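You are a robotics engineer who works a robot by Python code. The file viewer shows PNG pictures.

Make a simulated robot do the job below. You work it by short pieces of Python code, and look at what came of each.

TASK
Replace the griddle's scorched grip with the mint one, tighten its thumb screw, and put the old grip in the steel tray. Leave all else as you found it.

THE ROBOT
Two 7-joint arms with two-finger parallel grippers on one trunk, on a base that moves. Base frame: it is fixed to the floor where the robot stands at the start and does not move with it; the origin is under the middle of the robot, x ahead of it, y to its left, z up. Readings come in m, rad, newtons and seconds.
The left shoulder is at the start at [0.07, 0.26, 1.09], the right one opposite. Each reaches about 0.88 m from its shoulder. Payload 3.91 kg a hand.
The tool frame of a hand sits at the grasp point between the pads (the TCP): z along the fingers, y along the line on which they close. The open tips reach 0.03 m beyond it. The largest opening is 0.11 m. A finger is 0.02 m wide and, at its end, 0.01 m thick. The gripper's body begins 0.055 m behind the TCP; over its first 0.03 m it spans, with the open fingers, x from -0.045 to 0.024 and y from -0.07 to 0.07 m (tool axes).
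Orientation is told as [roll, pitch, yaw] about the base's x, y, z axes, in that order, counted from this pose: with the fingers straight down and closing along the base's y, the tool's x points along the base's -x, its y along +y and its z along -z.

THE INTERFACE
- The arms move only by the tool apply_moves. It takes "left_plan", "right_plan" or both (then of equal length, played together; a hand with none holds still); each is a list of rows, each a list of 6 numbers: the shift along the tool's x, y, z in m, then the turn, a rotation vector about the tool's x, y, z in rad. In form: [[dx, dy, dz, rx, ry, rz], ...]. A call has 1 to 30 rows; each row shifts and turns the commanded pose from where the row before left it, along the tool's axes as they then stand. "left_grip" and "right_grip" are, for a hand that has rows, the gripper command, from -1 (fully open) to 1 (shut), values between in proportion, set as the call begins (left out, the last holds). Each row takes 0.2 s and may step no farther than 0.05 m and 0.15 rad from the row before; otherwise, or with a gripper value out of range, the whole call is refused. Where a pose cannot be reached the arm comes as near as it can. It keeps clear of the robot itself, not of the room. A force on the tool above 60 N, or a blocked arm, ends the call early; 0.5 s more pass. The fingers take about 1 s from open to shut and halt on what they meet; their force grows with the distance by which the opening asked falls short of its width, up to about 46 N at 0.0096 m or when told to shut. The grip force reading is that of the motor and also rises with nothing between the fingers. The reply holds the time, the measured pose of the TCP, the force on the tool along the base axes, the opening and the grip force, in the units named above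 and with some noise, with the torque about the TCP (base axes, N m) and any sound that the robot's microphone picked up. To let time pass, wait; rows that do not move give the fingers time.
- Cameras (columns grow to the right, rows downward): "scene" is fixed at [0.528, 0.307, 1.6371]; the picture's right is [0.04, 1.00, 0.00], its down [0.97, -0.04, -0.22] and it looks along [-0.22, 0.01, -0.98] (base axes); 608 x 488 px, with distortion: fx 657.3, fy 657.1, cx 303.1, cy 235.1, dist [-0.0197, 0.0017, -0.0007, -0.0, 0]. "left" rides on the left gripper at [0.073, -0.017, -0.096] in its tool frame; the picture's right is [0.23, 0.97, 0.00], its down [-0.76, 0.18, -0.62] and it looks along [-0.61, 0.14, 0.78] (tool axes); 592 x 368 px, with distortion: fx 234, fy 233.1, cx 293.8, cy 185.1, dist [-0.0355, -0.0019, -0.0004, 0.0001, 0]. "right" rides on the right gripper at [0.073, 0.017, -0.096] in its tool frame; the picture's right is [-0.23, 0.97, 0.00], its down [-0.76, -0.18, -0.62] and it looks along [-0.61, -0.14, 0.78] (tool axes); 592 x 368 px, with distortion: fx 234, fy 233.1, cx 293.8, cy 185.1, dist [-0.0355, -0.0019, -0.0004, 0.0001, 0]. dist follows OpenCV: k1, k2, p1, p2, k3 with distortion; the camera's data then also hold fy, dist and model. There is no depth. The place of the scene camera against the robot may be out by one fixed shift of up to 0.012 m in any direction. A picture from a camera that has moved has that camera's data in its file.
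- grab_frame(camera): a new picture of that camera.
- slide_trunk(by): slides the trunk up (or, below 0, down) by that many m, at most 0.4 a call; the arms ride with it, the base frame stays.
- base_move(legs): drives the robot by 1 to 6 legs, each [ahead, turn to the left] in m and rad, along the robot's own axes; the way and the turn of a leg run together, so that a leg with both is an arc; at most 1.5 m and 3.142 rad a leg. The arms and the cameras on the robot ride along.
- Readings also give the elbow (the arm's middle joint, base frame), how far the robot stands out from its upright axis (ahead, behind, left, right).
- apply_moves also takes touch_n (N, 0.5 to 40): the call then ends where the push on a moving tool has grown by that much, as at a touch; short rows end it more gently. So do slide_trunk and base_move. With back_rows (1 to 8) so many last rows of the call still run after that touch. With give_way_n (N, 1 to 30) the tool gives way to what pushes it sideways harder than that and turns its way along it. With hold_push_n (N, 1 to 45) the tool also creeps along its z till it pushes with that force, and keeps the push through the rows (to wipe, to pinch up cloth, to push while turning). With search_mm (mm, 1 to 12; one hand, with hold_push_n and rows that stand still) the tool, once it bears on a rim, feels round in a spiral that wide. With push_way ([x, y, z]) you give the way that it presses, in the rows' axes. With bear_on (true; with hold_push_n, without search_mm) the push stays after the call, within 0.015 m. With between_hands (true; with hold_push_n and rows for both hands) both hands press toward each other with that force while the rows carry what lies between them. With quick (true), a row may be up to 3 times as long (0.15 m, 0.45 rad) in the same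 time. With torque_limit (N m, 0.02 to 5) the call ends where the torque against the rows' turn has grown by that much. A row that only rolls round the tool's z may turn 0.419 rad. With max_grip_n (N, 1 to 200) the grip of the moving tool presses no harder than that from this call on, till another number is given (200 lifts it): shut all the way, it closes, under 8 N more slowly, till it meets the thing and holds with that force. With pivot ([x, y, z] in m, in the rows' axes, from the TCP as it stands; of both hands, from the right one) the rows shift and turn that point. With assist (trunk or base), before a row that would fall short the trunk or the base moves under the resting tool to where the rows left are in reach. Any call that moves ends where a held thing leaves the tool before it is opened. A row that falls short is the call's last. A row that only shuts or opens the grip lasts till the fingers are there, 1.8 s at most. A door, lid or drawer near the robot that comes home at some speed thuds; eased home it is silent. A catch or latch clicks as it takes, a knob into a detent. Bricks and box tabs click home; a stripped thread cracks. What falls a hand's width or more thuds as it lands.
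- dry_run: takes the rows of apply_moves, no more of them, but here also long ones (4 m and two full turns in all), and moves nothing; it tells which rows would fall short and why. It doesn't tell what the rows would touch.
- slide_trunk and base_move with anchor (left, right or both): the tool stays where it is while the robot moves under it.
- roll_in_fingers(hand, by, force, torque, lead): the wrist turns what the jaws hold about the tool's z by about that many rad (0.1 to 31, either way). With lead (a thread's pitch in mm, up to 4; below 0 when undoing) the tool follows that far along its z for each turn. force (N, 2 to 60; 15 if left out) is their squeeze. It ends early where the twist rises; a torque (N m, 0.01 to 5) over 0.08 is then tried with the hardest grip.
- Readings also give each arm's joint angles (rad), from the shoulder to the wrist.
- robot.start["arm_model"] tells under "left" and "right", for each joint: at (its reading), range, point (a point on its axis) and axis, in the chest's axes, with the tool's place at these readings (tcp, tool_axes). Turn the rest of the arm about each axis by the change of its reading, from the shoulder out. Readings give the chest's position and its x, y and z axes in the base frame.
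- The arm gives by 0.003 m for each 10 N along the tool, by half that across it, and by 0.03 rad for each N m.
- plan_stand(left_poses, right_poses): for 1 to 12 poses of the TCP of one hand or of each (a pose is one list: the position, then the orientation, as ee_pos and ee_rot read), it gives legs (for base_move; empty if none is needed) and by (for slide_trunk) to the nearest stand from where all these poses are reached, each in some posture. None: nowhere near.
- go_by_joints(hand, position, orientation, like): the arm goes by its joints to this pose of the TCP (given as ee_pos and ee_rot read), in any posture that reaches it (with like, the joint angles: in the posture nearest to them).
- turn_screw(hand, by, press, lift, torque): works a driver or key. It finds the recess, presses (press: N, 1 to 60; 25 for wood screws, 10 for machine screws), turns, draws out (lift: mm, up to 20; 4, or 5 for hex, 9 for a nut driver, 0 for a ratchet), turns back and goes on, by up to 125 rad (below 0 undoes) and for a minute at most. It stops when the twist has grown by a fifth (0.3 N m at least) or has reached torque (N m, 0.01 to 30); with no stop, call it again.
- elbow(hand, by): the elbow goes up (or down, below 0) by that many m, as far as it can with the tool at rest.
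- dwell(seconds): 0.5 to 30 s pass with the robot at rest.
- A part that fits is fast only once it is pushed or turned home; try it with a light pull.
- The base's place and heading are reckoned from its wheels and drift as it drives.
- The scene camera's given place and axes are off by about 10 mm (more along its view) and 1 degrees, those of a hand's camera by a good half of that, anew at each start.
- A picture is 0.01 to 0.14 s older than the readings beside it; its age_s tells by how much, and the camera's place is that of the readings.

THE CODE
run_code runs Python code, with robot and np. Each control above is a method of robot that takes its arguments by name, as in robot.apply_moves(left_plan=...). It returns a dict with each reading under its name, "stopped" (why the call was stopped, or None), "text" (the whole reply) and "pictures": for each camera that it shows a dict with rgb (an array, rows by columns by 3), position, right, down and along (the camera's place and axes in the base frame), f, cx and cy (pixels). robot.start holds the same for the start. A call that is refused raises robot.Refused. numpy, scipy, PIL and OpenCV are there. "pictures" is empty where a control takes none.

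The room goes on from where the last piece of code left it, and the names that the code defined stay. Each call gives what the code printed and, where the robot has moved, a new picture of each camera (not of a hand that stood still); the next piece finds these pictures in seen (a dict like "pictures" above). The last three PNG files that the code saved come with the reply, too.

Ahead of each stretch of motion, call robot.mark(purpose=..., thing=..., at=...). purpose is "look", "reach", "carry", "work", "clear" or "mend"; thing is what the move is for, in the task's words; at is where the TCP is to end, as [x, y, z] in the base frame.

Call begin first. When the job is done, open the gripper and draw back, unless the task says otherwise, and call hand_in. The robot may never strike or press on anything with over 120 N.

Request:
begin()

```text
The code runs in /workdir/runs/start0.
clock: 0.0
left_ee_pos: [0.3522, 0.5434, 1.0372]
left_ee_rot: [0.0, -0.001, 0.0]
left_force: [-0.5, -0.3, -0.3]
left_ft_torque: [0.0, 0.0, -0.01]
left_width: 0.1102
left_grip_force: 0.0
left_joint angles: [-0.016, 2.286, -0.021, 1.967, -1.215, 0.635, 2.082]
left_elbow: [0.108, 0.5469, 1.3346]
right_ee_pos: [0.312, 0.0516, 1.0677]
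right_ee_rot: [0.0, 0.0, -0.002]
right_force: [-0.5, 0.3, 0.6]
right_ft_torque: [0.01, -0.03, 0.01]
right_width: 0.1103
right_grip_force: 0.1
right_joint angles: [2.243, -0.098, -1.367, 1.925, -1.415, 0.663, -2.566]
right_elbow: [0.3575, -0.1914, 1.3293]
trunk travel left (down, up): [-0.6, 0.34]
robot x, y, heading: [-0.0015, -0.0034, 0.001]
stands out: [0.442, 0.284, 0.626, 0.323]
chest position: [-0.0008, 0.001, 1.0894]
chest axes: [[1.0, 0.0, -0.0001], [0.0, 1.0, -0.0003], [0.0001, 0.0003, 1.0]]
at 0 s; pictures: scene, right, left
```

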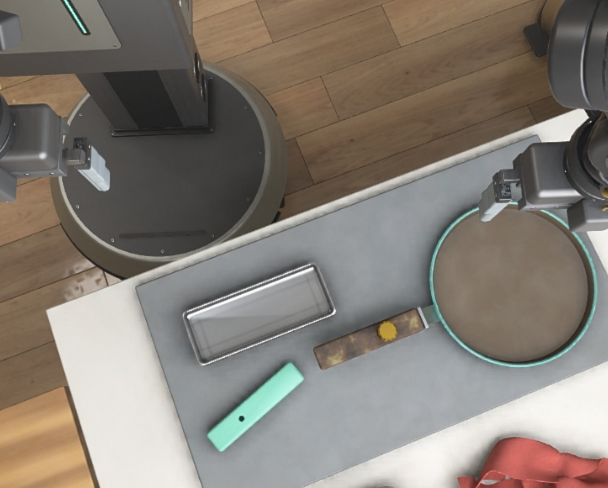

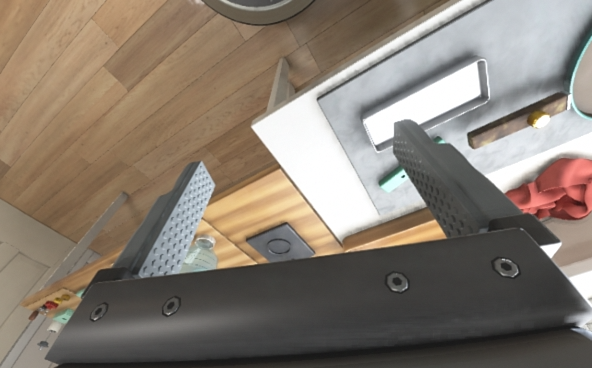

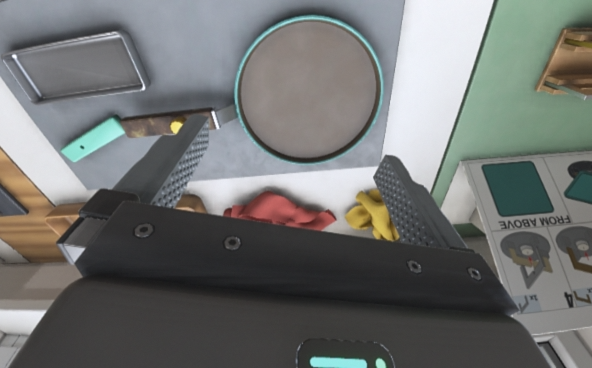

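```python
from PIL import Image
import cv2
S=robot.start
print(S.keys())
P=S['pictures']
for k,v in P.items():
    print(k,{a:(b if a!='rgb' else b.shape) for a,b in v.items()})
def crop(p,box,s,name):
    im=Image.fromarray(p['rgb']).crop(box)
    im=im.resize((im.width*s,im.height*s),Image.LANCZOS); im.save(name)
crop(P['scene'],(170,240,470,470),4,'a.png')
crop(P['left'],(420,120,592,368),5,'b.png')
crop(P['left'],(0,10,300,200),4,'c.png')
print(S['arm_model'])
```

```text
dict_keys(['stopped', 'text', 'clock', 'left_ee_pos', 'left_ee_rot', 'left_force', 'left_ft_torque', 'left_width', 'left_grip_force', 'left_joint angles', 'left_elbow', 'right_ee_pos', 'right_ee_rot', 'right_force', 'right_ft_torque', 'right_width', 'right_grip_force', 'right_joint angles', 'right_elbow', 'trunk travel left (down, up)', 'robot x, y, heading', 'stands out', 'chest position', 'chest axes', 'pictures', 'arm_model'])
scene {'position': array([0.528 , 0.307 , 1.6371]), 'right': array([0.0431, 0.9991, 0.    ]), 'down': array([ 0.9748, -0.0421, -0.2193]), 'along': array([-0.2191,  0.0095, -0.9757]), 'f': 657.3, 'cx': 303.1, 'cy': 235.1, 'fy': 657.1, 'dist': array([-0.0197,  0.0017, -0.0007, -0.    ,  0.    ]), 'model': 'radial', 'age_s': 0.085, 'rgb': (488, 608, 3)}
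right {'position': array([0.2406, 0.068 , 1.163 ]), 'right': array([0.2285, 0.9736, 0.0013]), 'down': array([ 0.7615, -0.1795,  0.6228]), 'along': array([ 0.6065, -0.1413, -0.7824]), 'f': 234.0, 'cx': 293.8, 'cy': 185.1, 'fy': 233.1, 'dist': array([-0.0355, -0.0019, -0.0004,  0.0001,  0.    ]), 'model': 'radial', 'age_s': 0.021, 'rgb': (368, 592, 3)}
left {'position': array([0.2801, 0.527 , 1.1326]), 'right': array([-2.274e-01,  9.738e-01, -6.000e-04]), 'down': array([0.7631, 0.1785, 0.6212]), 'along': array([ 0.6051,  0.1408, -0.7837]), 'f': 234.0, 'cx': 293.8, 'cy': 185.1, 'fy': 233.1, 'dist': array([-0.0355, -0.0019, -0.0004,  0.0001,  0.    ]), 'model': 'radial', 'age_s': 0.045, 'rgb': (368, 592, 3)}
{'left': {'at': [-0.01484, 2.28586, -0.02077, 1.96629, -1.21457, 0.6353, 2.08235], 'range': [[-1.15192, 2.96706], [-0.40143, 2.56563], [-2.56563, 2.56563], [0.03491, 2.51327], [-1.46608, 1.46608], [-2.00713, 2.00713], [-3.00197, 3.00197]], 'point': [[0.0699, 0.1875, 0.0001], [0.0699, 0.2599, 0.0001], [0.071, 0.3456, 0.0746], [0.1045, 0.5459, 0.2474], [0.3299, 0.5031, 0.2006], [0.3524, 0.5432, 0.1382], [0.3524, 0.5432, 0.0832]], 'axis': [[0.0, -1.0, -0.0003], [0.9999, 0.0, -0.0148], [-0.0097, -0.7548, -0.6558], [-0.0318, 0.6558, -0.7543], [-0.3939, -0.7018, -0.5935], [-0.872, 0.4895, 0.0], [-0.0001, -0.0002, 1.0]], 'slides': [False, False, False, False, False, False, False], 'tcp': [0.3525, 0.5433, -0.0518], 'tool_axes': [[-1.0, -0.0002, -0.0001], [-0.0002, 1.0, 0.0002], [0.0001, 0.0002, -1.0]]}, 'right': {'at': [2.24275, -0.09756, -1.36624, 1.92457, -1.41633, 0.66323, -2.56494], 'range': [[-1.15192, 2.96706], [-0.40143, 2.56563], [-2.56563, 2.56563], [0.03491, 2.51327], [-1.46608, 1.46608], [-2.00713, 2.00713], [-3.00197, 3.00197]], 'point': [[0.0699, -0.1881, 0.0], [0.0699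, -0.2604, 0.0], [0.1583, -0.2494, 0.0704], [0.3583, -0.1934, 0.2376], [0.2724, 0.0242, 0.2286], [0.3125, 0.0502, 0.1675], [0.3125, 0.0502, 0.1125]], 'axis': [[0.0, -1.0, -0.0003], [0.6226, 0.0002, -0.7825], [0.7788, 0.0973, 0.6197], [-0.5941, -0.2024, 0.7785], [0.6609, 0.4289, 0.6159], [-0.5445, 0.8388, 0.0001], [0.0001, 0.0003, -1.0]], 'slides': [False, False, False, False, False, False, False], 'tcp': [0.3125, 0.0503, -0.0225], 'tool_axes': [[-1.0, 0.0008, -0.0001], [0.0008, 1.0, 0.0003], [0.0001, 0.0003, -1.0]]}}
at 0 s; pictures: a.png, b.png, c.png
```

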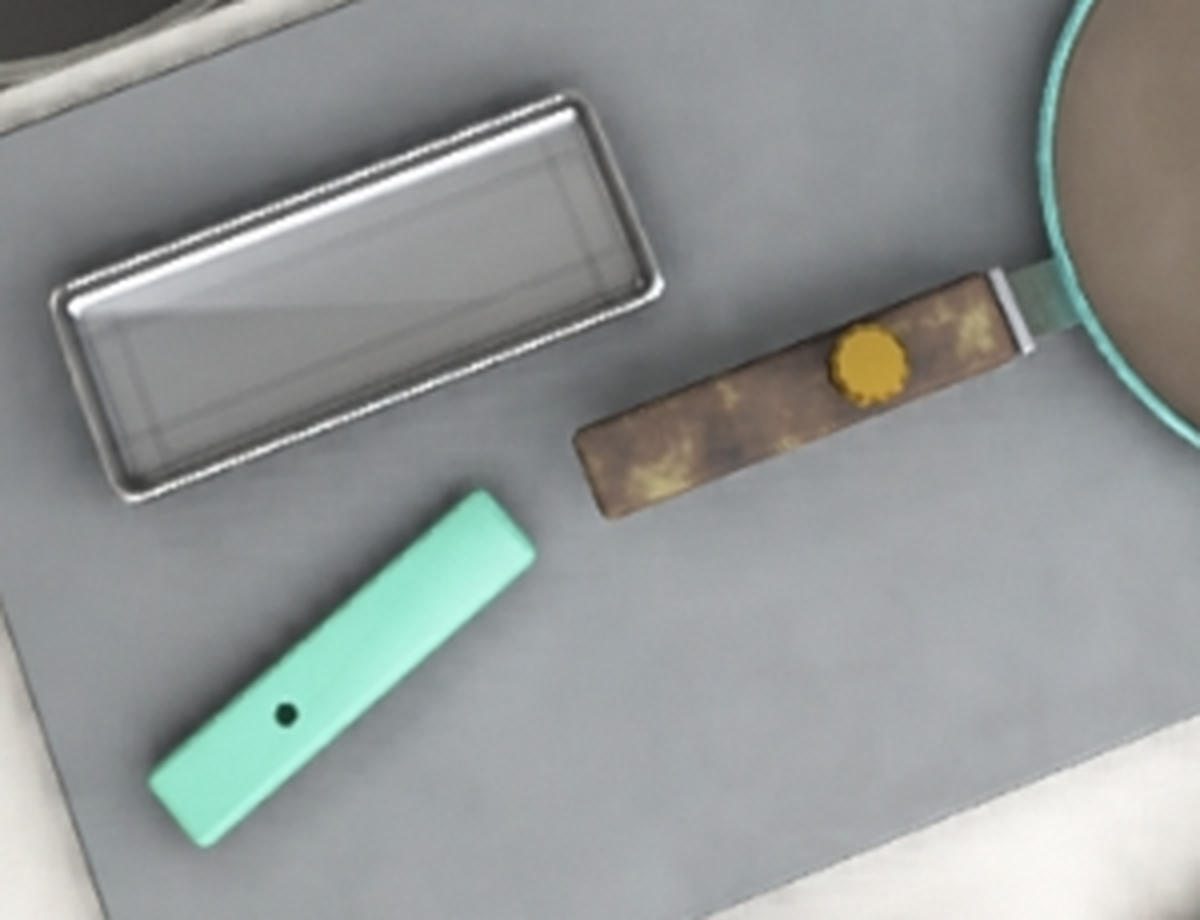

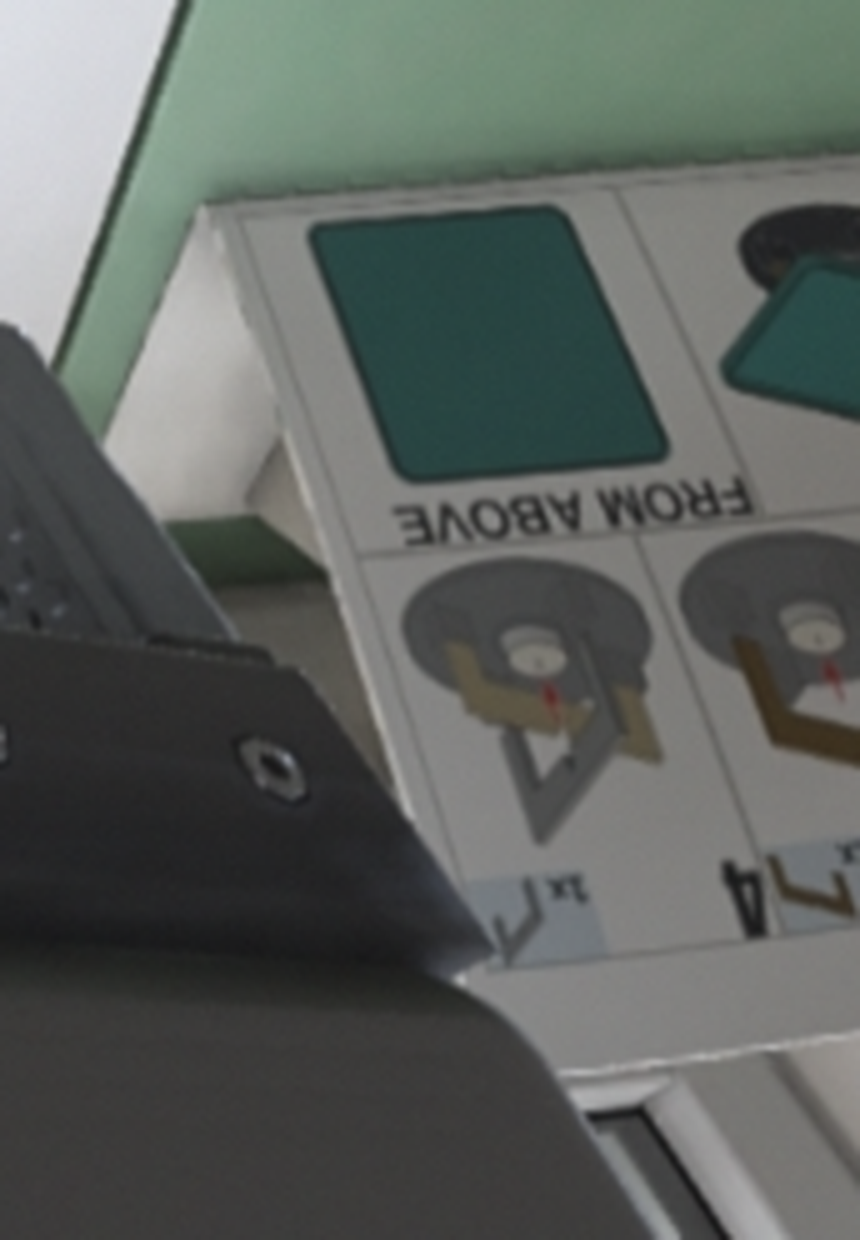

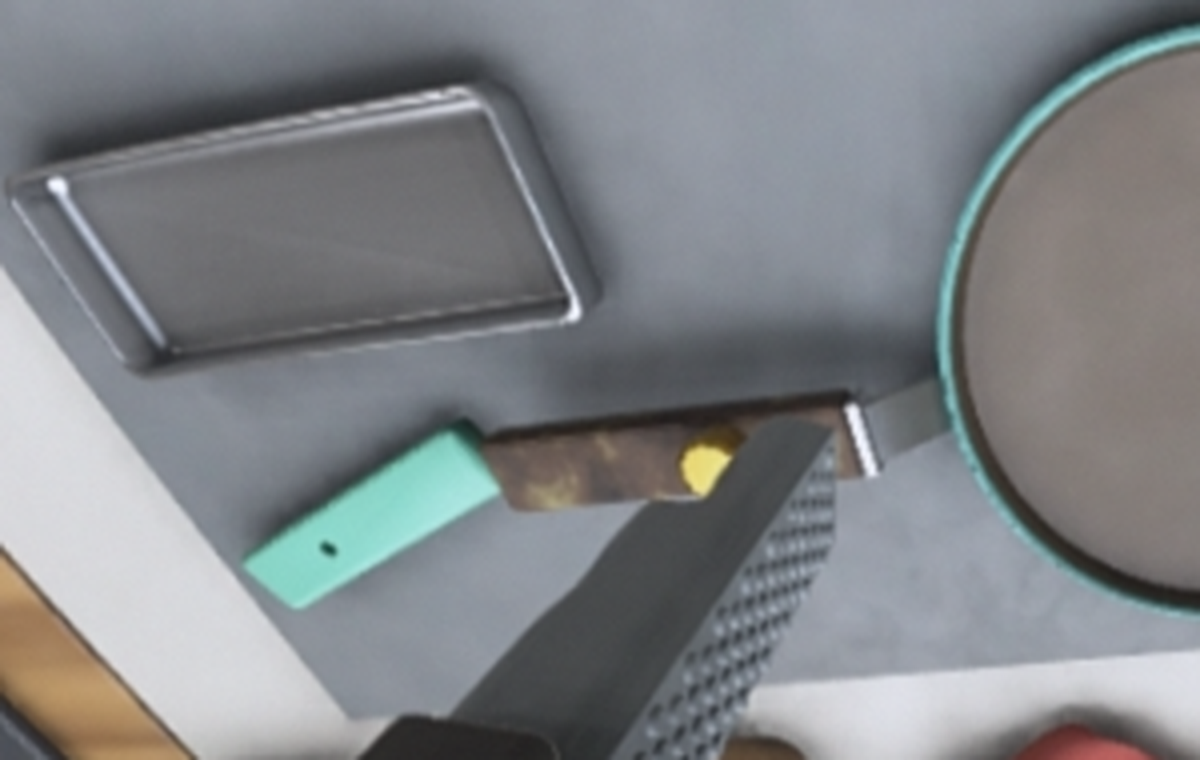

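```python
from scipy.spatial.transform import Rotation as Rot
def ray(p,u,v):
    K=np.array([[p['f'],0,p['cx']],[0,p['fy'],p['cy']],[0,0,1]])
    x=cv2.undistortPoints(np.array([[[u,v]]],float),K,np.array(p['dist'],float))[0,0]
    d=np.array(p['right'])*x[0]+np.array(p['down'])*x[1]+np.array(p['along'])
    return np.array(p['position']),d/np.linalg.norm(d)
def onz(p,u,v,z):
    o,d=ray(p,u,v); return o+d*(z-o[2])/d[2]
def proj(p,X):
    X=np.atleast_2d(X)-p['position']
    c=np.stack([X@p['right'],X@p['down'],X@p['along']],1)
    K=np.array([[p['f'],0,p['cx']],[0,p['fy'],p['cy']],[0,0,1]])
    return cv2.projectPoints(c,np.zeros(3),np.zeros(3),K,np.array(p['dist'],float))[0][:,0]
def tri(obs):
    A=np.zeros((3,3));b=np.zeros(3);rs=[]
    for p,u,v in obs:
        o,d=ray(p,u,v);M=np.eye(3)-np.outer(d,d);A+=M;b+=M@o;rs.append((o,M))
    X=np.linalg.solve(A,b)
    return X,[round(float(np.linalg.norm(M@(X-o))),4) for o,M in rs]
def avg(cam,n=6):
    fs=[robot.grab_frame(camera=cam)['pictures'][cam] for i in range(n)]
    p=dict(fs[-1]); p['rgb']=np.mean([f['rgb'].astype(float) for f in fs],0).round().astype(np.uint8)
    for k in ['position','right','down','along']: p[k]=np.mean([f[k] for f in fs],0)
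    return p
P0={c:avg(c) for c in ['scene','left','right']}
crop(P0['right'],(340,40,592,210),5,'a.png')
crop(P0['scene'],(300,280,460,400),8,'b.png')
crop(P0['left'],(40,80,260,180),6,'c.png')
```

```text
at 0 s; pictures: a.png, b.png, c.png
```

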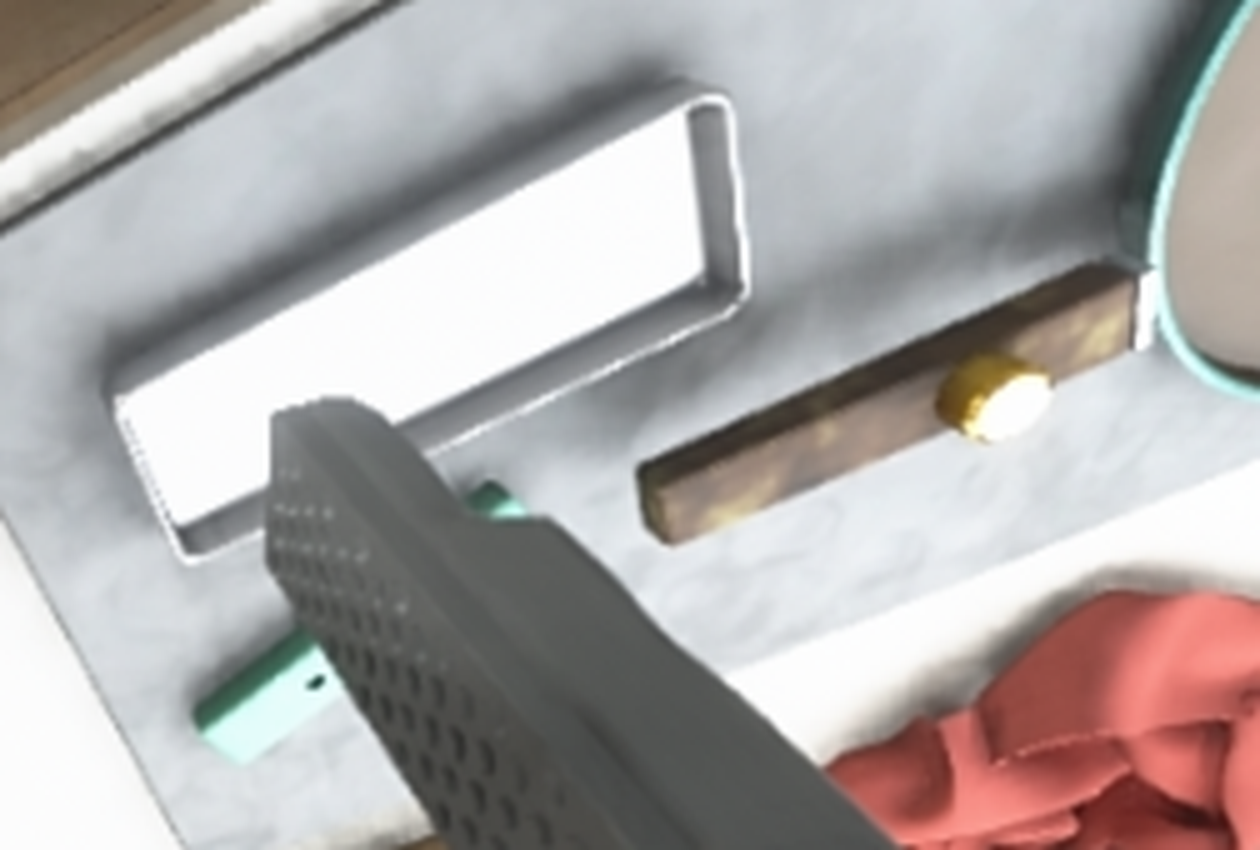

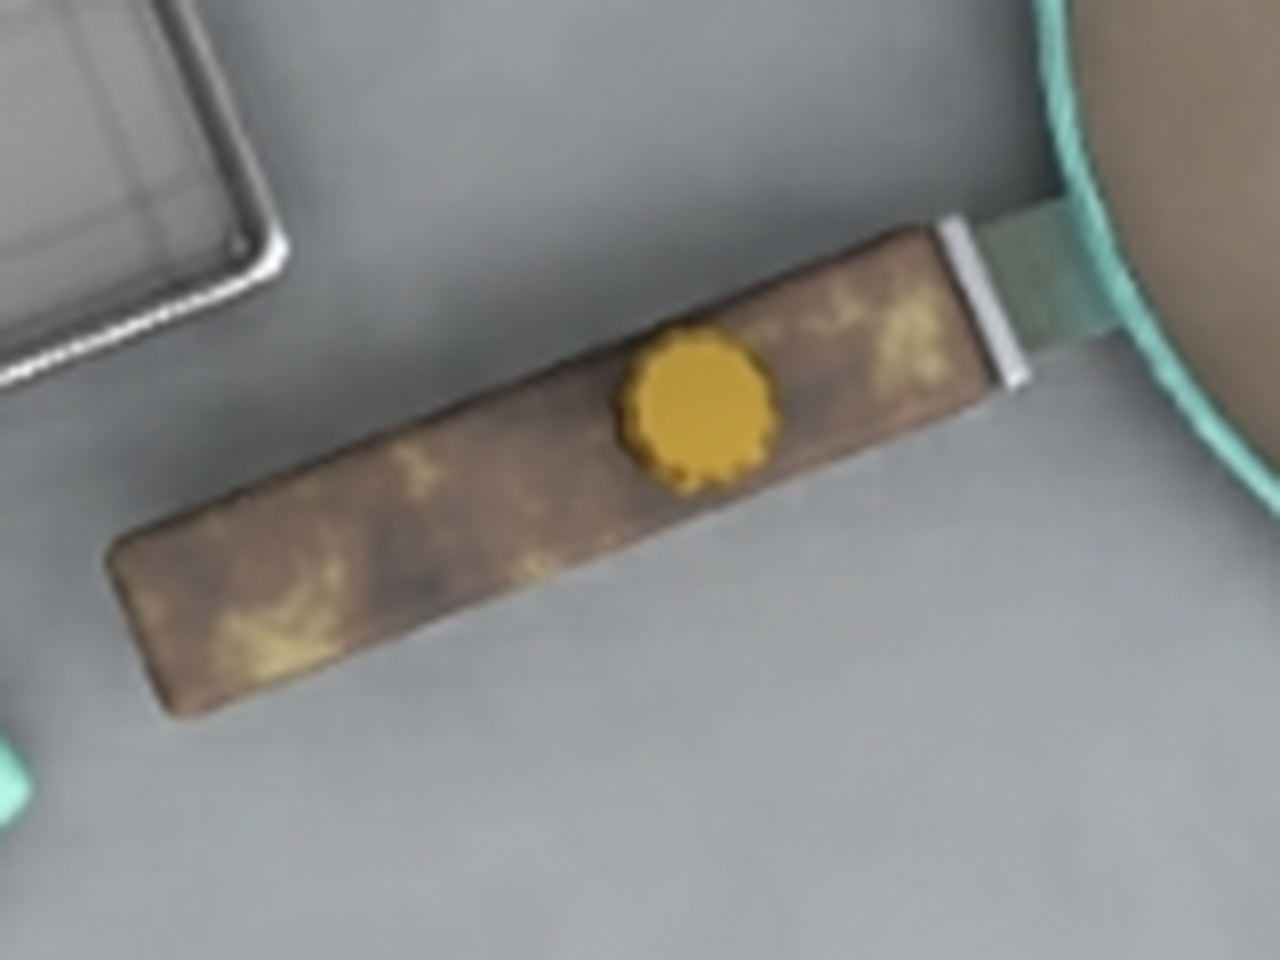

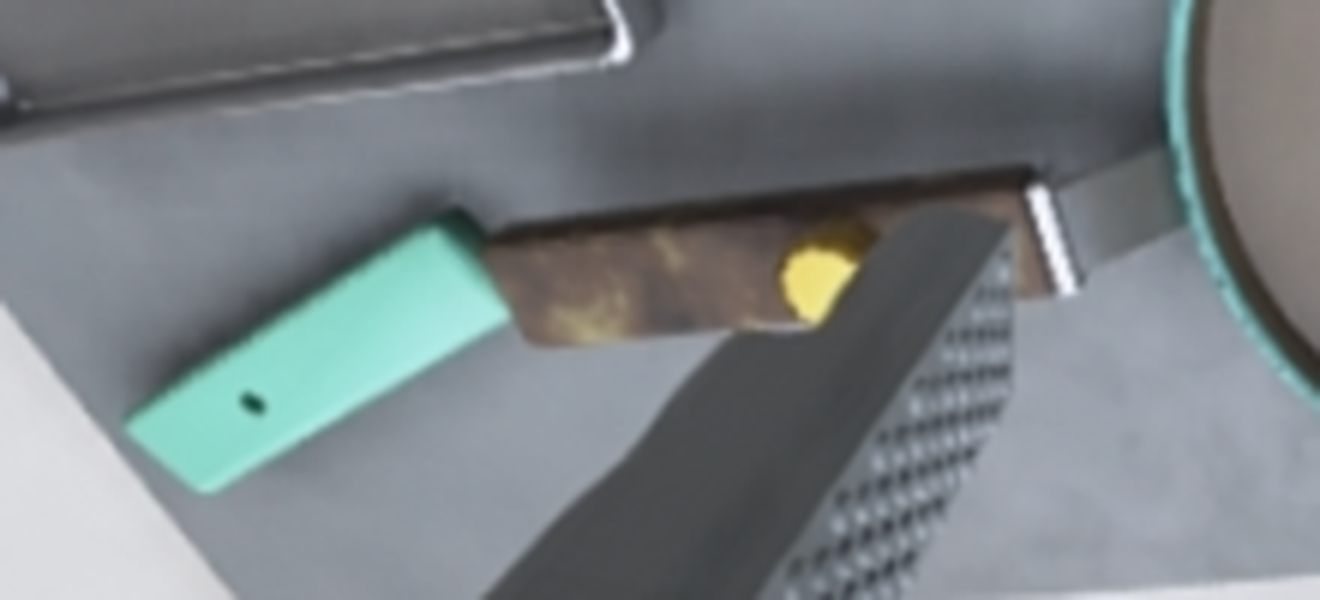

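```python
def c2(x0,y0,s): return lambda X,Y:(x0+X/s-0.5,y0+Y/s-0.5)
R_=c2(340,40,5);S_=c2(300,280,8);L_=c2(40,80,6);S4=c2(170,240,4);L4=c2(0,10,4)
sc,lf,rt=P0['scene'],P0['left'],P0['right']
pts={
'knob':[(sc,*S_(700,408)),(lf,*L_(822,284)),(rt,*R_(1008,407))],
'hole':[(sc,*S4(286,714)),(lf,*L_(253,403)),(rt,*R_(317,683))],
'collarN':[(sc,*S_(950,218)),(lf,*L_(1036,186)),(rt,*R_(1148,270))],
'collarF':[(sc,*S_(1018,385)),(lf,*L_(1070,292)),(rt,*R_(1142,347))],
'endF':[(sc,*S_(178,718)),(lf,*L_(532,347)),(rt,*R_(673,545))],
'mintEndF':[(sc,*S4(204,848)),(lf,*L_(205,494)),(rt,*R_(241,763))],
'trayFL':[(sc,*S4(660,292)),(lf,*L_(626,56)),(rt,*R_(745,303))],
'trayFR':[(sc,*S4(128,498)),(lf,*L4(140,376)),(rt,*R_(190,560))],
}
for k,o in pts.items():
    print(k,*tri(o),'| hands',*tri(o[1:]))
```

```text
knob [0.46036057 0.40627255 0.83119754] [0.0115, 0.0128, 0.0032] | hands [0.45082499 0.40107668 0.83846593] [0.005, 0.005]
hole [0.55971711 0.21954532 0.78470615] [0.0115, 0.0123, 0.0016] | hands [0.54997895 0.2159619  0.7916017 ] [0.0045, 0.0045]
collarN [0.43154747 0.45025956 0.81569527] [0.0111, 0.0119, 0.0036] | hands [0.42262353 0.4448198  0.82365256] [0.0043, 0.0043]
collarF [0.4578811  0.45893887 0.81531172] [0.0111, 0.0125, 0.0043] | hands [0.44786385 0.45322778 0.82390453] [0.0049, 0.0049]
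endF [0.50311999 0.32469811 0.81414084] [0.0115, 0.0124, 0.0023] | hands [0.49298646 0.3205745  0.82138357] [0.0042, 0.0042]
mintEndF [0.59946908 0.1917217  0.78180414] [0.0121, 0.0122, 0.0016] | hands [0.58919519 0.18805237 0.78868903] [0.004, 0.004]
trayFL [0.43108569 0.34611788 0.78967902] [0.0116, 0.0116, 0.0023] | hands [0.42261868 0.34212789 0.79705225] [0.0036, 0.0036]
trayFR [0.48985155 0.17048221 0.78701285] [0.0127, 0.0121, 0.0013] | hands [0.48101243 0.16695287 0.79414236] [0.0035, 0.0035]
at 0 s; pictures: none, as the robot has not moved
```

```python
np.set_printoptions(precision=4,suppress=True,linewidth=160)
for n,(u,v),z in [('tab1',(47,310),.77),('tab2',(585,108),.77),('pan',(513,284),.81),('trayC',(259,314),.79),('mintRear',S4(509,520),.788),('mintFront',S4(176,815),.788),('hole',S4(286,714),.788),('oldRear',S_(140,635),.818),('collar',S_(984,301),.818)]:
    print(n,onz(sc,u,v,z))
Lp=[[0.455,0.402,0.85,0,0,0.35],[0.455,0.402,0.95,0,0,0.35]]
Rp=[[0.46,0.40,0.83,0,0,-1.23],[0.49,0.30,0.83,0,0,-1.23],[0.43,0.25,0.81,0,0,-1.23],[0.55,0.22,0.80,0,0,2.25],[0.55,0.22,0.9,0,0,2.25]]
r=robot.plan_stand(left_poses=Lp,right_poses=Rp); print(r['text'])
Image.fromarray(lf['rgb']).resize((1184,736),Image.LANCZOS).save('a.png')
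Image.fromarray(rt['rgb']).resize((1184,736),Image.LANCZOS).save('b.png')
Image.fromarray(sc['rgb']).resize((1216,976),Image.LANCZOS).save('c.png')
```

```text
tab1 [ 0.4203 -0.0274  0.77  ]
tab2 [0.1659 0.7232 0.77  ]
pan [0.4175 0.5789 0.81  ]
trayC [0.4393 0.2541 0.79  ]
mintRear [0.5115 0.2997 0.788 ]
mintFront [0.5968 0.1929 0.788 ]
hole [0.5679 0.2277 0.788 ]
oldRear [0.5003 0.3253 0.818 ]
collar [0.455  0.4588 0.818 ]
legs: [[0.0, -1.571], [-0.3, 0.0], [0.0, 1.571]]
by: 0.0
at 0 s; pictures: scene, a.png, b.png, c.png
```

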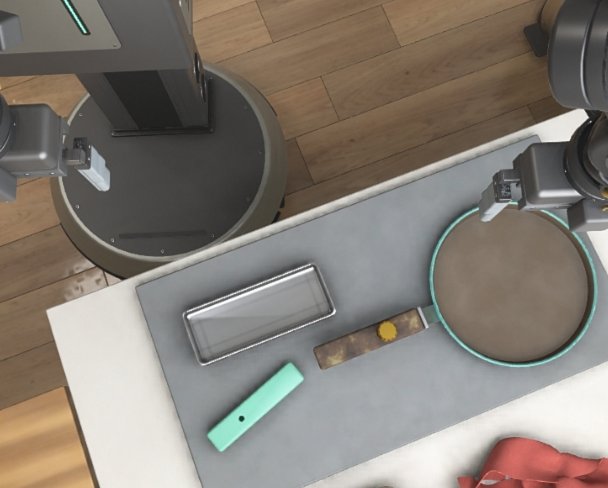

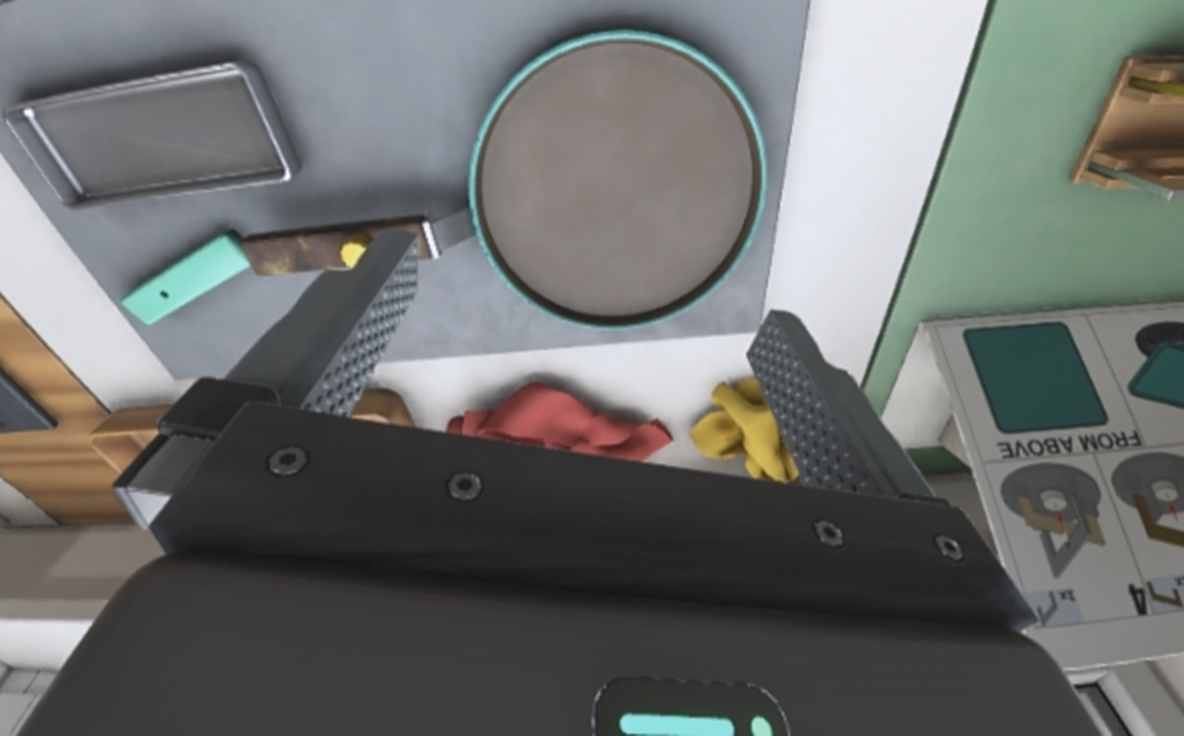

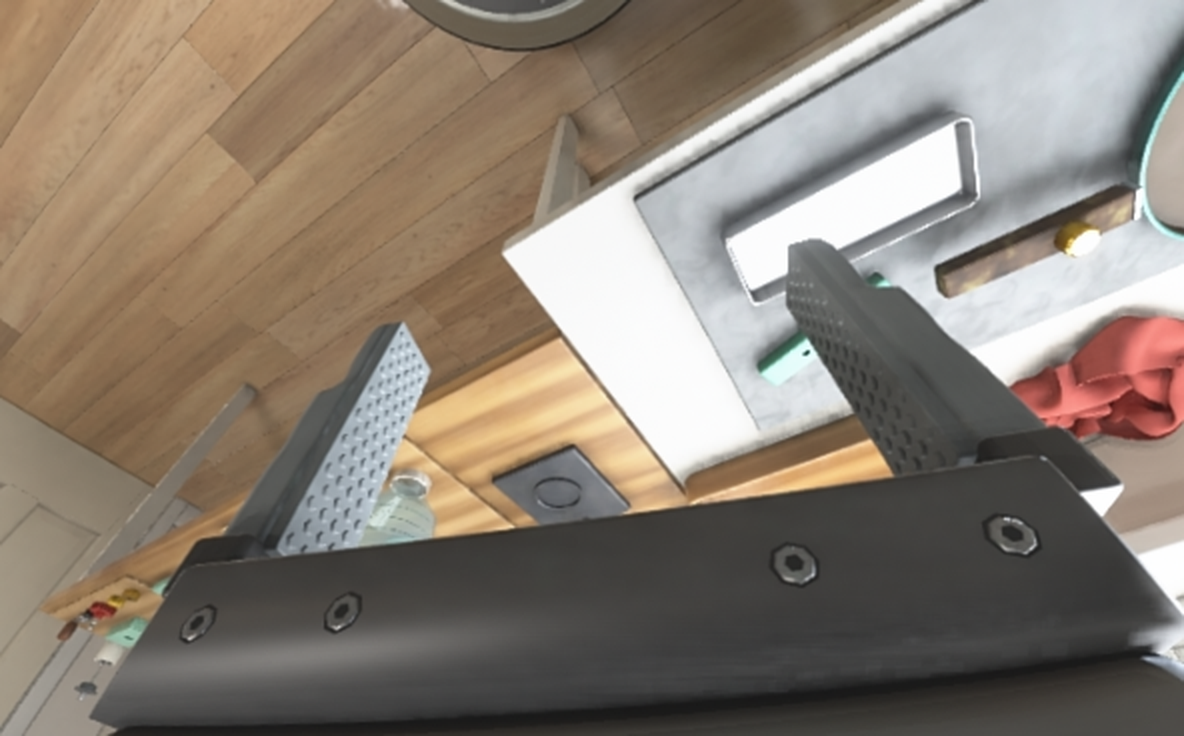

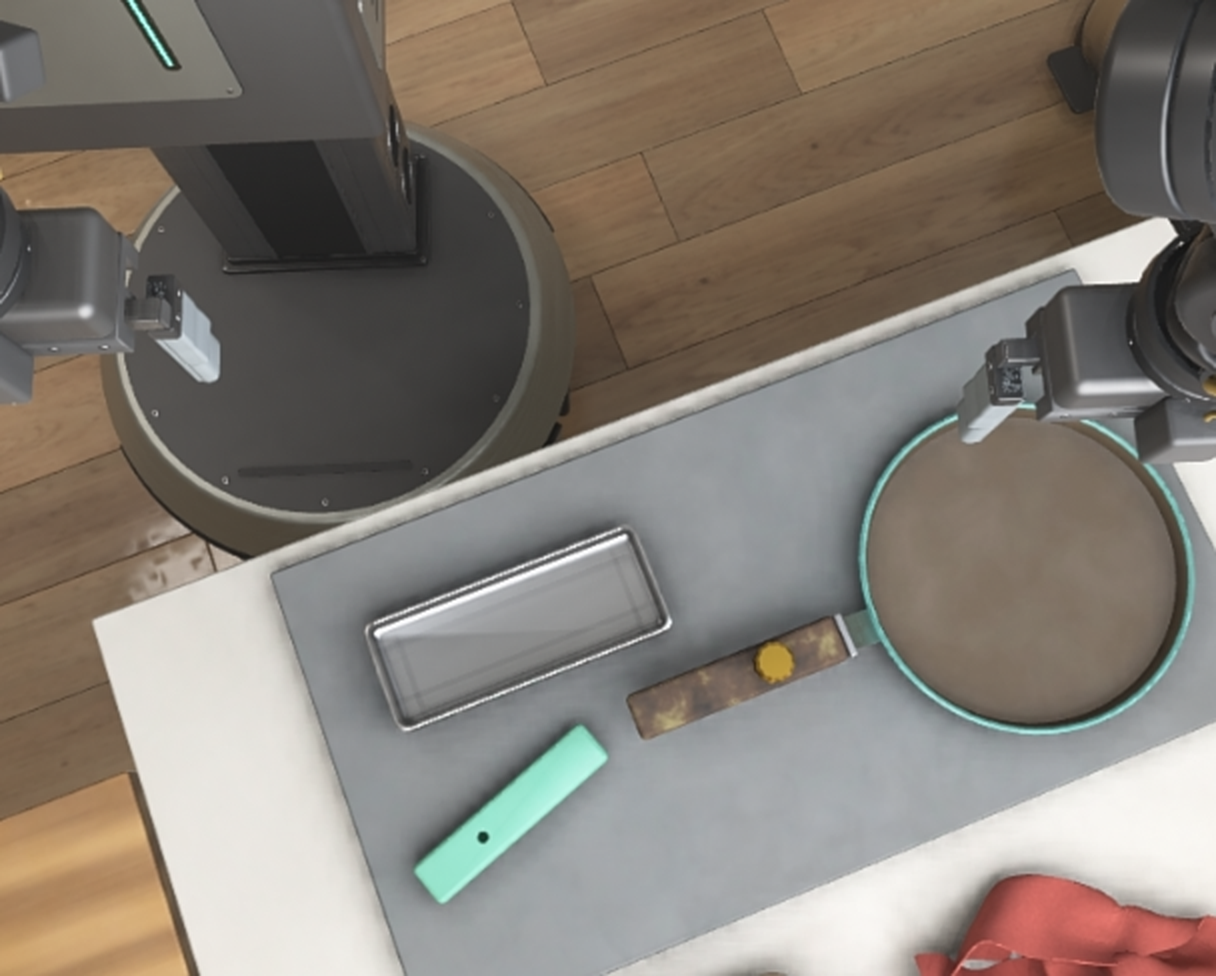

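```python
from scipy.optimize import least_squares
AM=S['arm_model']
R0=np.diag([-1.,1,-1])
def Rof(rpy): return Rot.from_euler('xyz',rpy).as_matrix()@R0
def fk(h,q):
    m=AM[h];R=np.eye(3);t=np.zeros(3);el=None
    for i in range(7):
        a=np.array(m['axis'][i]);a=a/np.linalg.norm(a);p=np.array(m['point'][i])
        if i==3: el=R@p+t
        Ri=Rot.from_rotvec(a*(q[i]-m['at'][i])).as_matrix()
        t=R@(p-Ri@p)+t;R=R@Ri
    return R@np.array(m['tcp'])+t,R@np.array(m['tool_axes']).T,el
def ik(h,pos,R,q0,base=(0,0,0),zc=1.09):
    Rb=Rot.from_euler('z',base[2]).as_matrix()
    p=Rb.T@(np.array(pos)-[base[0],base[1],zc]);Rt=Rb.T@R
    rg=np.array(AM[h]['range']);lo=rg[:,0]+.03;hi=rg[:,1]-.03
    q0=np.clip(q0,lo+1e-3,hi-1e-3)
    def f(q):
        a,b,_=fk(h,q)
        return np.r_[(a-p)*10,Rot.from_matrix(b@Rt.T).as_rotvec(),0.01*(q-q0)[:6],0.02*np.maximum(0,0.25-np.minimum(q-lo,hi-q))]
    s=least_squares(f,q0,bounds=(lo,hi));return s.x,np.linalg.norm(s.fun[:6])
def chain(h,poses,base):
    q=np.array(AM[h]['at']);p0,Rr,_=fk(h,q)
    Rb=Rot.from_euler('z',base[2]).as_matrix()
    cur=np.r_[Rb@p0+[base[0],base[1],1.09],base[2]]
    for P in poses:
        P=np.array(P);worst=0
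        for s in np.linspace(0,1,6)[1:]:
            w=cur+(P-cur)*s
            q,e=ik(h,w[:3],Rof([0,0,w[3]]),q,base);worst=max(worst,e)
        cur=P;print('  ',h,P,q.round(2),'err',round(worst,3))
for base in [(0,0,0.6),(0,0,0.75),(0.08,0.06,0.65)]:
    print(base)
    chain('left',[[0.455,0.402,0.85,0.35],[0.38,0.55,0.95,0.35]],base)
    chain('right',[[0.46,0.40,0.83,-1.23],[0.49,0.30,0.83,-1.23],[0.43,0.25,0.81,-1.23],[0.55,0.22,0.80,-4.03],[0.46,0.40,0.83,-1.23]],base)
```

```text
(0, 0, 0.6)
   left [0.455 0.402 0.85  0.35 ] [-1.12  2.54  0.83  1.95 -0.32  0.02  2.64] err 1.078
   left [0.38 0.55 0.95 0.35] [-1.12  2.54  1.17  1.59 -1.11  0.31  2.36] err 0.851
   right [ 0.46  0.4   0.83 -1.23] [ 1.78 -0.37 -2.24  0.81 -1.07  0.64 -1.59] err 0.045
   right [ 0.49  0.3   0.83 -1.23] [ 1.84 -0.05 -2.11  1.31 -1.1   0.4  -1.5 ] err 0.0
   right [ 0.43  0.25  0.81 -1.23] [ 1.85  0.02 -2.07  1.68 -1.05  0.23 -1.23] err 0.0
   right [ 0.55  0.22  0.8  -4.03] [ 1.81  0.17 -2.16  1.46 -1.06  0.3   1.21] err 0.0
   right [ 0.46  0.4   0.83 -1.23] [ 1.78 -0.37 -2.24  0.81 -1.07  0.64 -1.59] err 0.045
(0, 0, 0.75)
   left [0.455 0.402 0.85  0.35 ] [-1.12  2.54  0.87  2.01 -0.22 -0.03  2.54] err 1.658
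   left [0.38 0.55 0.95 0.35] [-1.12  2.54  1.09  1.7  -0.7   0.2   2.39] err 1.401
   right [ 0.46  0.4   0.83 -1.23] [ 1.8  -0.14 -2.14  1.05 -1.15  0.49 -1.51] err 0.0
   right [ 0.49  0.3   0.83 -1.23] [ 1.86  0.17 -2.1   1.53 -1.1   0.31 -1.38] err 0.0
   right [ 0.43  0.25  0.81 -1.23] [ 1.86  0.22 -2.08  1.86 -1.07  0.15 -1.12] err 0.0
   right [ 0.55  0.22  0.8  -4.03] [ 1.84  0.4  -2.16  1.66 -1.07  0.21  1.3 ] err 0.0
   right [ 0.46  0.4   0.83 -1.23] [ 1.8  -0.14 -2.15  1.05 -1.14  0.5  -1.5 ] err 0.0
(0.08, 0.06, 0.65)
   left [0.455 0.402 0.85  0.35 ] [-1.12  2.54  0.88  2.14 -0.36 -0.02  2.73] err 0.992
   left [0.38 0.55 0.95 0.35] [-1.12  2.54  1.29  1.85 -1.26  0.31  2.55] err 0.755
   right [ 0.46  0.4   0.83 -1.23] [ 1.84 -0.16 -1.99  1.43 -1.15  0.32 -1.23] err 0.0
   right [ 0.49  0.3   0.83 -1.23] [ 1.87  0.11 -1.99  1.83 -1.12  0.19 -1.13] err 0.0
   right [ 0.43  0.25  0.81 -1.23] [ 1.85  0.09 -1.99  2.11 -1.1   0.05 -0.86] err 0.0
   right [ 0.55  0.22  0.8  -4.03] [ 1.83  0.35 -2.08  1.96 -1.1   0.08  1.54] err 0.0
   right [ 0.46  0.4   0.83 -1.23] [ 1.83 -0.16 -1.99  1.42 -1.15  0.32 -1.24] err 0.0
at 0 s; pictures: none, as the robot has not moved
```

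```python
ST=dict(S)
def pose(h,st=None):
    st=st or ST
    return np.array(st[h+'_ee_pos']),Rof(st[h+'_ee_rot'])
def rows_from(p,R,ps,Rs):
    out=[]
    for p2,R2 in zip(ps,Rs):
        out.append(list(map(float,np.r_[R.T@(p2-p),Rot.from_matrix(R.T@R2).as_rotvec()])));p,R=p2,R2
    return out
def lin(h,p2,yaw2,n):
    p,R=pose(h);y0=ST[h+'_ee_rot'][2]
    ss=np.linspace(0,1,n+1)[1:]
    return rows_from(p,R,[p+(np.array(p2)-p)*s for s in ss],[Rof([0,0,y0+(yaw2-y0)*s]) for s in ss])
print(robot.dry_run(left_plan=lin('left',[0.55,0.0,0.95],-0.4,16))['text'])
def chain2(h,poses,base,q):
    for P in poses:
        q,e=ik(h,P[:3],Rof([0,0,P[3]]),np.array(q),base);_,_,el=fk(h,q)
        Rb=Rot.from_euler('z',base[2]).as_matrix()
        print('  ',h,P,q.round(2),'err',round(e,3),'elbow',Rb@el+[base[0],base[1],1.09])
for base in [(0,0,0.75),(0.06,0.045,0.65)]:
    chain2('left',[[0.455,0.402,0.85,0.35],[0.455,0.402,0.85,-1.23],[0.455,0.402,0.95,0.35],[0.38,0.55,0.95,0.35]],base,[1.85,0.2,-2.1,1.6,-1.1,0.3,0])
```

```text
left hand would fall short: row 10, 11, 12, 13, 14, 15, 16 (row 10: joint 2, 5 at its end (1 is at the shoulder); short by 0.023 m and 0.017 rad; another posture of the arm reaches the last pose; with assist the robot looks for a place from which the rows are in reach)
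   left [0.455, 0.402, 0.85, 0.35] [ 1.84 -0.24 -2.2   0.97 -1.12  0.6   2.43] err 0.0 elbow [0.2107 0.3941 1.1699]
   left [0.455, 0.402, 0.85, -1.23] [ 1.84 -0.24 -2.19  0.96 -1.13  0.59  0.84] err 0.0 elbow [0.2109 0.3945 1.1684]
   left [0.455, 0.402, 0.95, 0.35] [ 2.02 -0.27 -2.21  0.92 -1.2   0.8   2.37] err 0.0 elbow [0.2004 0.3723 1.2299]
   left [0.38, 0.55, 0.95, 0.35] [ 2.02  0.02 -2.29  1.   -1.2   0.75  2.13] err 0.0 elbow [0.1407 0.465  1.2364]
   left [0.455, 0.402, 0.85, 0.35] [ 1.88  0.05 -2.01  1.56 -1.15  0.31  2.78] err 0.0 elbow [0.254  0.5086 1.1939]
   left [0.455, 0.402, 0.85, -1.23] [ 1.88  0.05 -2.01  1.56 -1.15  0.31  1.2 ] err 0.0 elbow [0.2539 0.5087 1.1939]
   left [0.455, 0.402, 0.95, 0.35] [ 2.07  0.06 -1.97  1.55 -1.22  0.51  2.76] err 0.0 elbow [0.2317 0.4934 1.2627]
   left [0.38, 0.55, 0.95, 0.35] [ 2.12  0.38 -2.12  1.63 -1.21  0.49  2.47] err 0.0 elbow [0.1414 0.5768 1.2656]
at 0 s; pictures: scene
```

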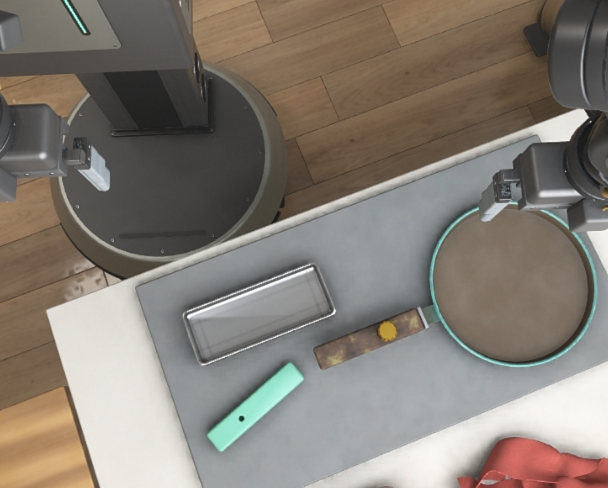

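```python
LOG=[]
def upd(r,show=True):
    global ST
    for k,v in r.items():
        if k!='pictures': ST[k]=v
    if show: print(r['text'])
    return r
robot.mark(purpose='reach',thing='thumb screw',at=[0.455,0.402,0.855])
r=upd(robot.base_move(legs=[[0.085,0.66]]))
```

```text
clock: 2.5
left_ee_pos: [0.0154, 0.6711, 1.0372]
left_ee_rot: [-0.001, 0.0, 0.67]
left_force: [0.0, 0.4, 0.4]
left_ft_torque: [0.0, 0.01, -0.01]
left_width: 0.1102
left_grip_force: 0.0
left_joint angles: [-0.016, 2.285, -0.021, 1.965, -1.215, 0.635, 2.082]
left_elbow: [-0.1778, 0.5178, 1.3339]
right_ee_pos: [0.2904, 0.2608, 1.0662]
right_ee_rot: [0.001, 0.0, 0.672]
right_force: [0.6, -0.9, 0.7]
right_ft_torque: [-0.02, 0.03, 0.0]
right_width: 0.1103
right_grip_force: 0.1
right_joint angles: [2.244, -0.098, -1.367, 1.923, -1.417, 0.665, -2.566]
right_elbow: [0.4794, 0.0984, 1.3252]
trunk travel left (down, up): [-0.6, 0.34]
robot x, y, heading: [0.0786, 0.0219, 0.668]
stands out: [0.442, 0.284, 0.626, 0.323]
chest position: [0.0767, 0.0261, 1.0898]
chest axes: [[0.7833, 0.6217, -0.0003], [-0.6217, 0.7833, -0.0006], [-0.0001, 0.0007, 1.0]]
at 3 s; pictures: scene, right, left
```

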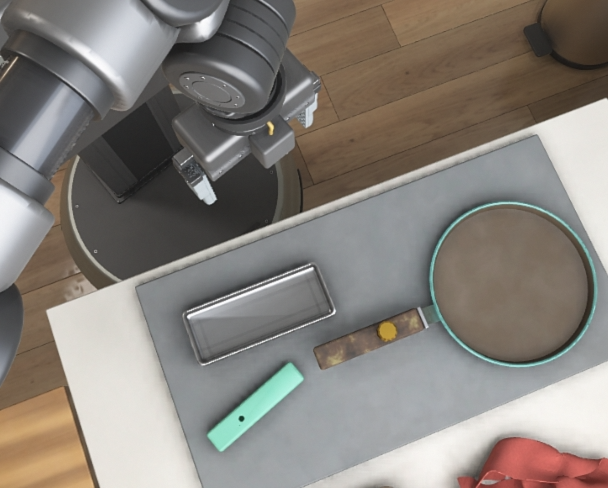

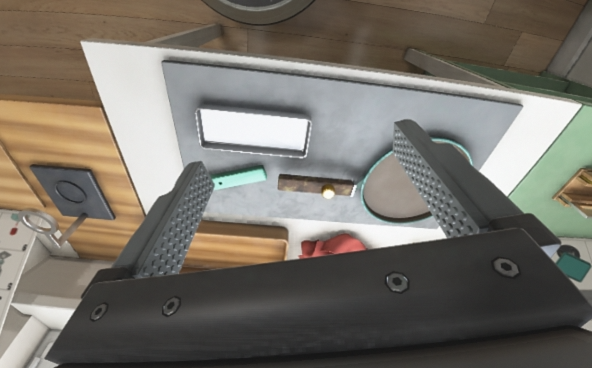

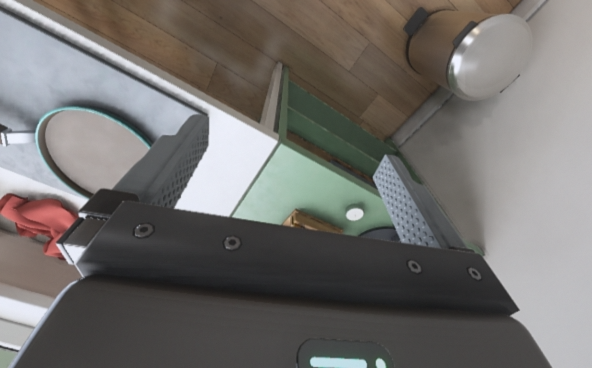

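```python
def snap(cam,n=6):
    p=avg(cam,n)
    if cam!='scene':
        rs=[robot.grab_frame(camera=cam) for i in range(4)]
        if cam+'_ee_pos' in rs[0]:
            p['tcp']=np.mean([r[cam+'_ee_pos'] for r in rs],0);p['rpy']=np.mean([r[cam+'_ee_rot'] for r in rs],0);p['w']=np.mean([r[cam+'_width'] for r in rs])
        else: print('no readings',rs[0].keys())
    return p
P1={c:snap(c) for c in ['scene','left','right']}
print(P1['left'].get('tcp'),P1['left']['position'])
print(onz(P1['left'],392,146,0),onz(P1['left'],545,2,0))
def multi(items,name):
    ims=[]
    for p,box,s in items:
        im=Image.fromarray(p['rgb']).crop(box);ims.append(im.resize((im.width*s,im.height*s),Image.BICUBIC))
    W=sum(i.width for i in ims);H=max(i.height for i in ims);o=Image.new('RGB',(W,H));x=0
    for i in ims:o.paste(i,(x,0));x+=i.width
    o.save(name)
multi([(P1['left'],(160,100,230,210),8),(P1['left'],(360,140,430,250),8)],'a.png')
multi([(P0['left'],(160,100,230,210),8),(P0['left'],(360,140,430,250),8)],'b.png')
multi([(P0['right'],(160,150,230,260),8),(P1['right'],(380,110,450,220),8)],'c.png')
for h in ['left','right']:
    p=P1[h];t,R=pose(h)
    for sy in(-1,1):
        print(h,sy,proj(p,[t+R@[sx*.01,sy*.0551,.03] for sx in(1,-1)]).round(1).tolist())
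```

```text
no readings dict_keys(['stopped', 'text', 'taken', 'pictures'])
no readings dict_keys(['stopped', 'text', 'taken', 'pictures'])
None [-0.0298  0.6118  1.133 ]
[-0.061   1.4359  0.    ] [-0.8399  1.2047  0.    ]
left -1 [[205.8, 118.8], [205.7, 148.9]]
left 1 [[385.3, 156.9], [371.8, 181.3]]
right -1 [[206.7, 155.0], [219.8, 179.4]]
right 1 [[385.6, 117.4], [385.3, 147.5]]
at 3 s; pictures: a.png, b.png, c.png
```

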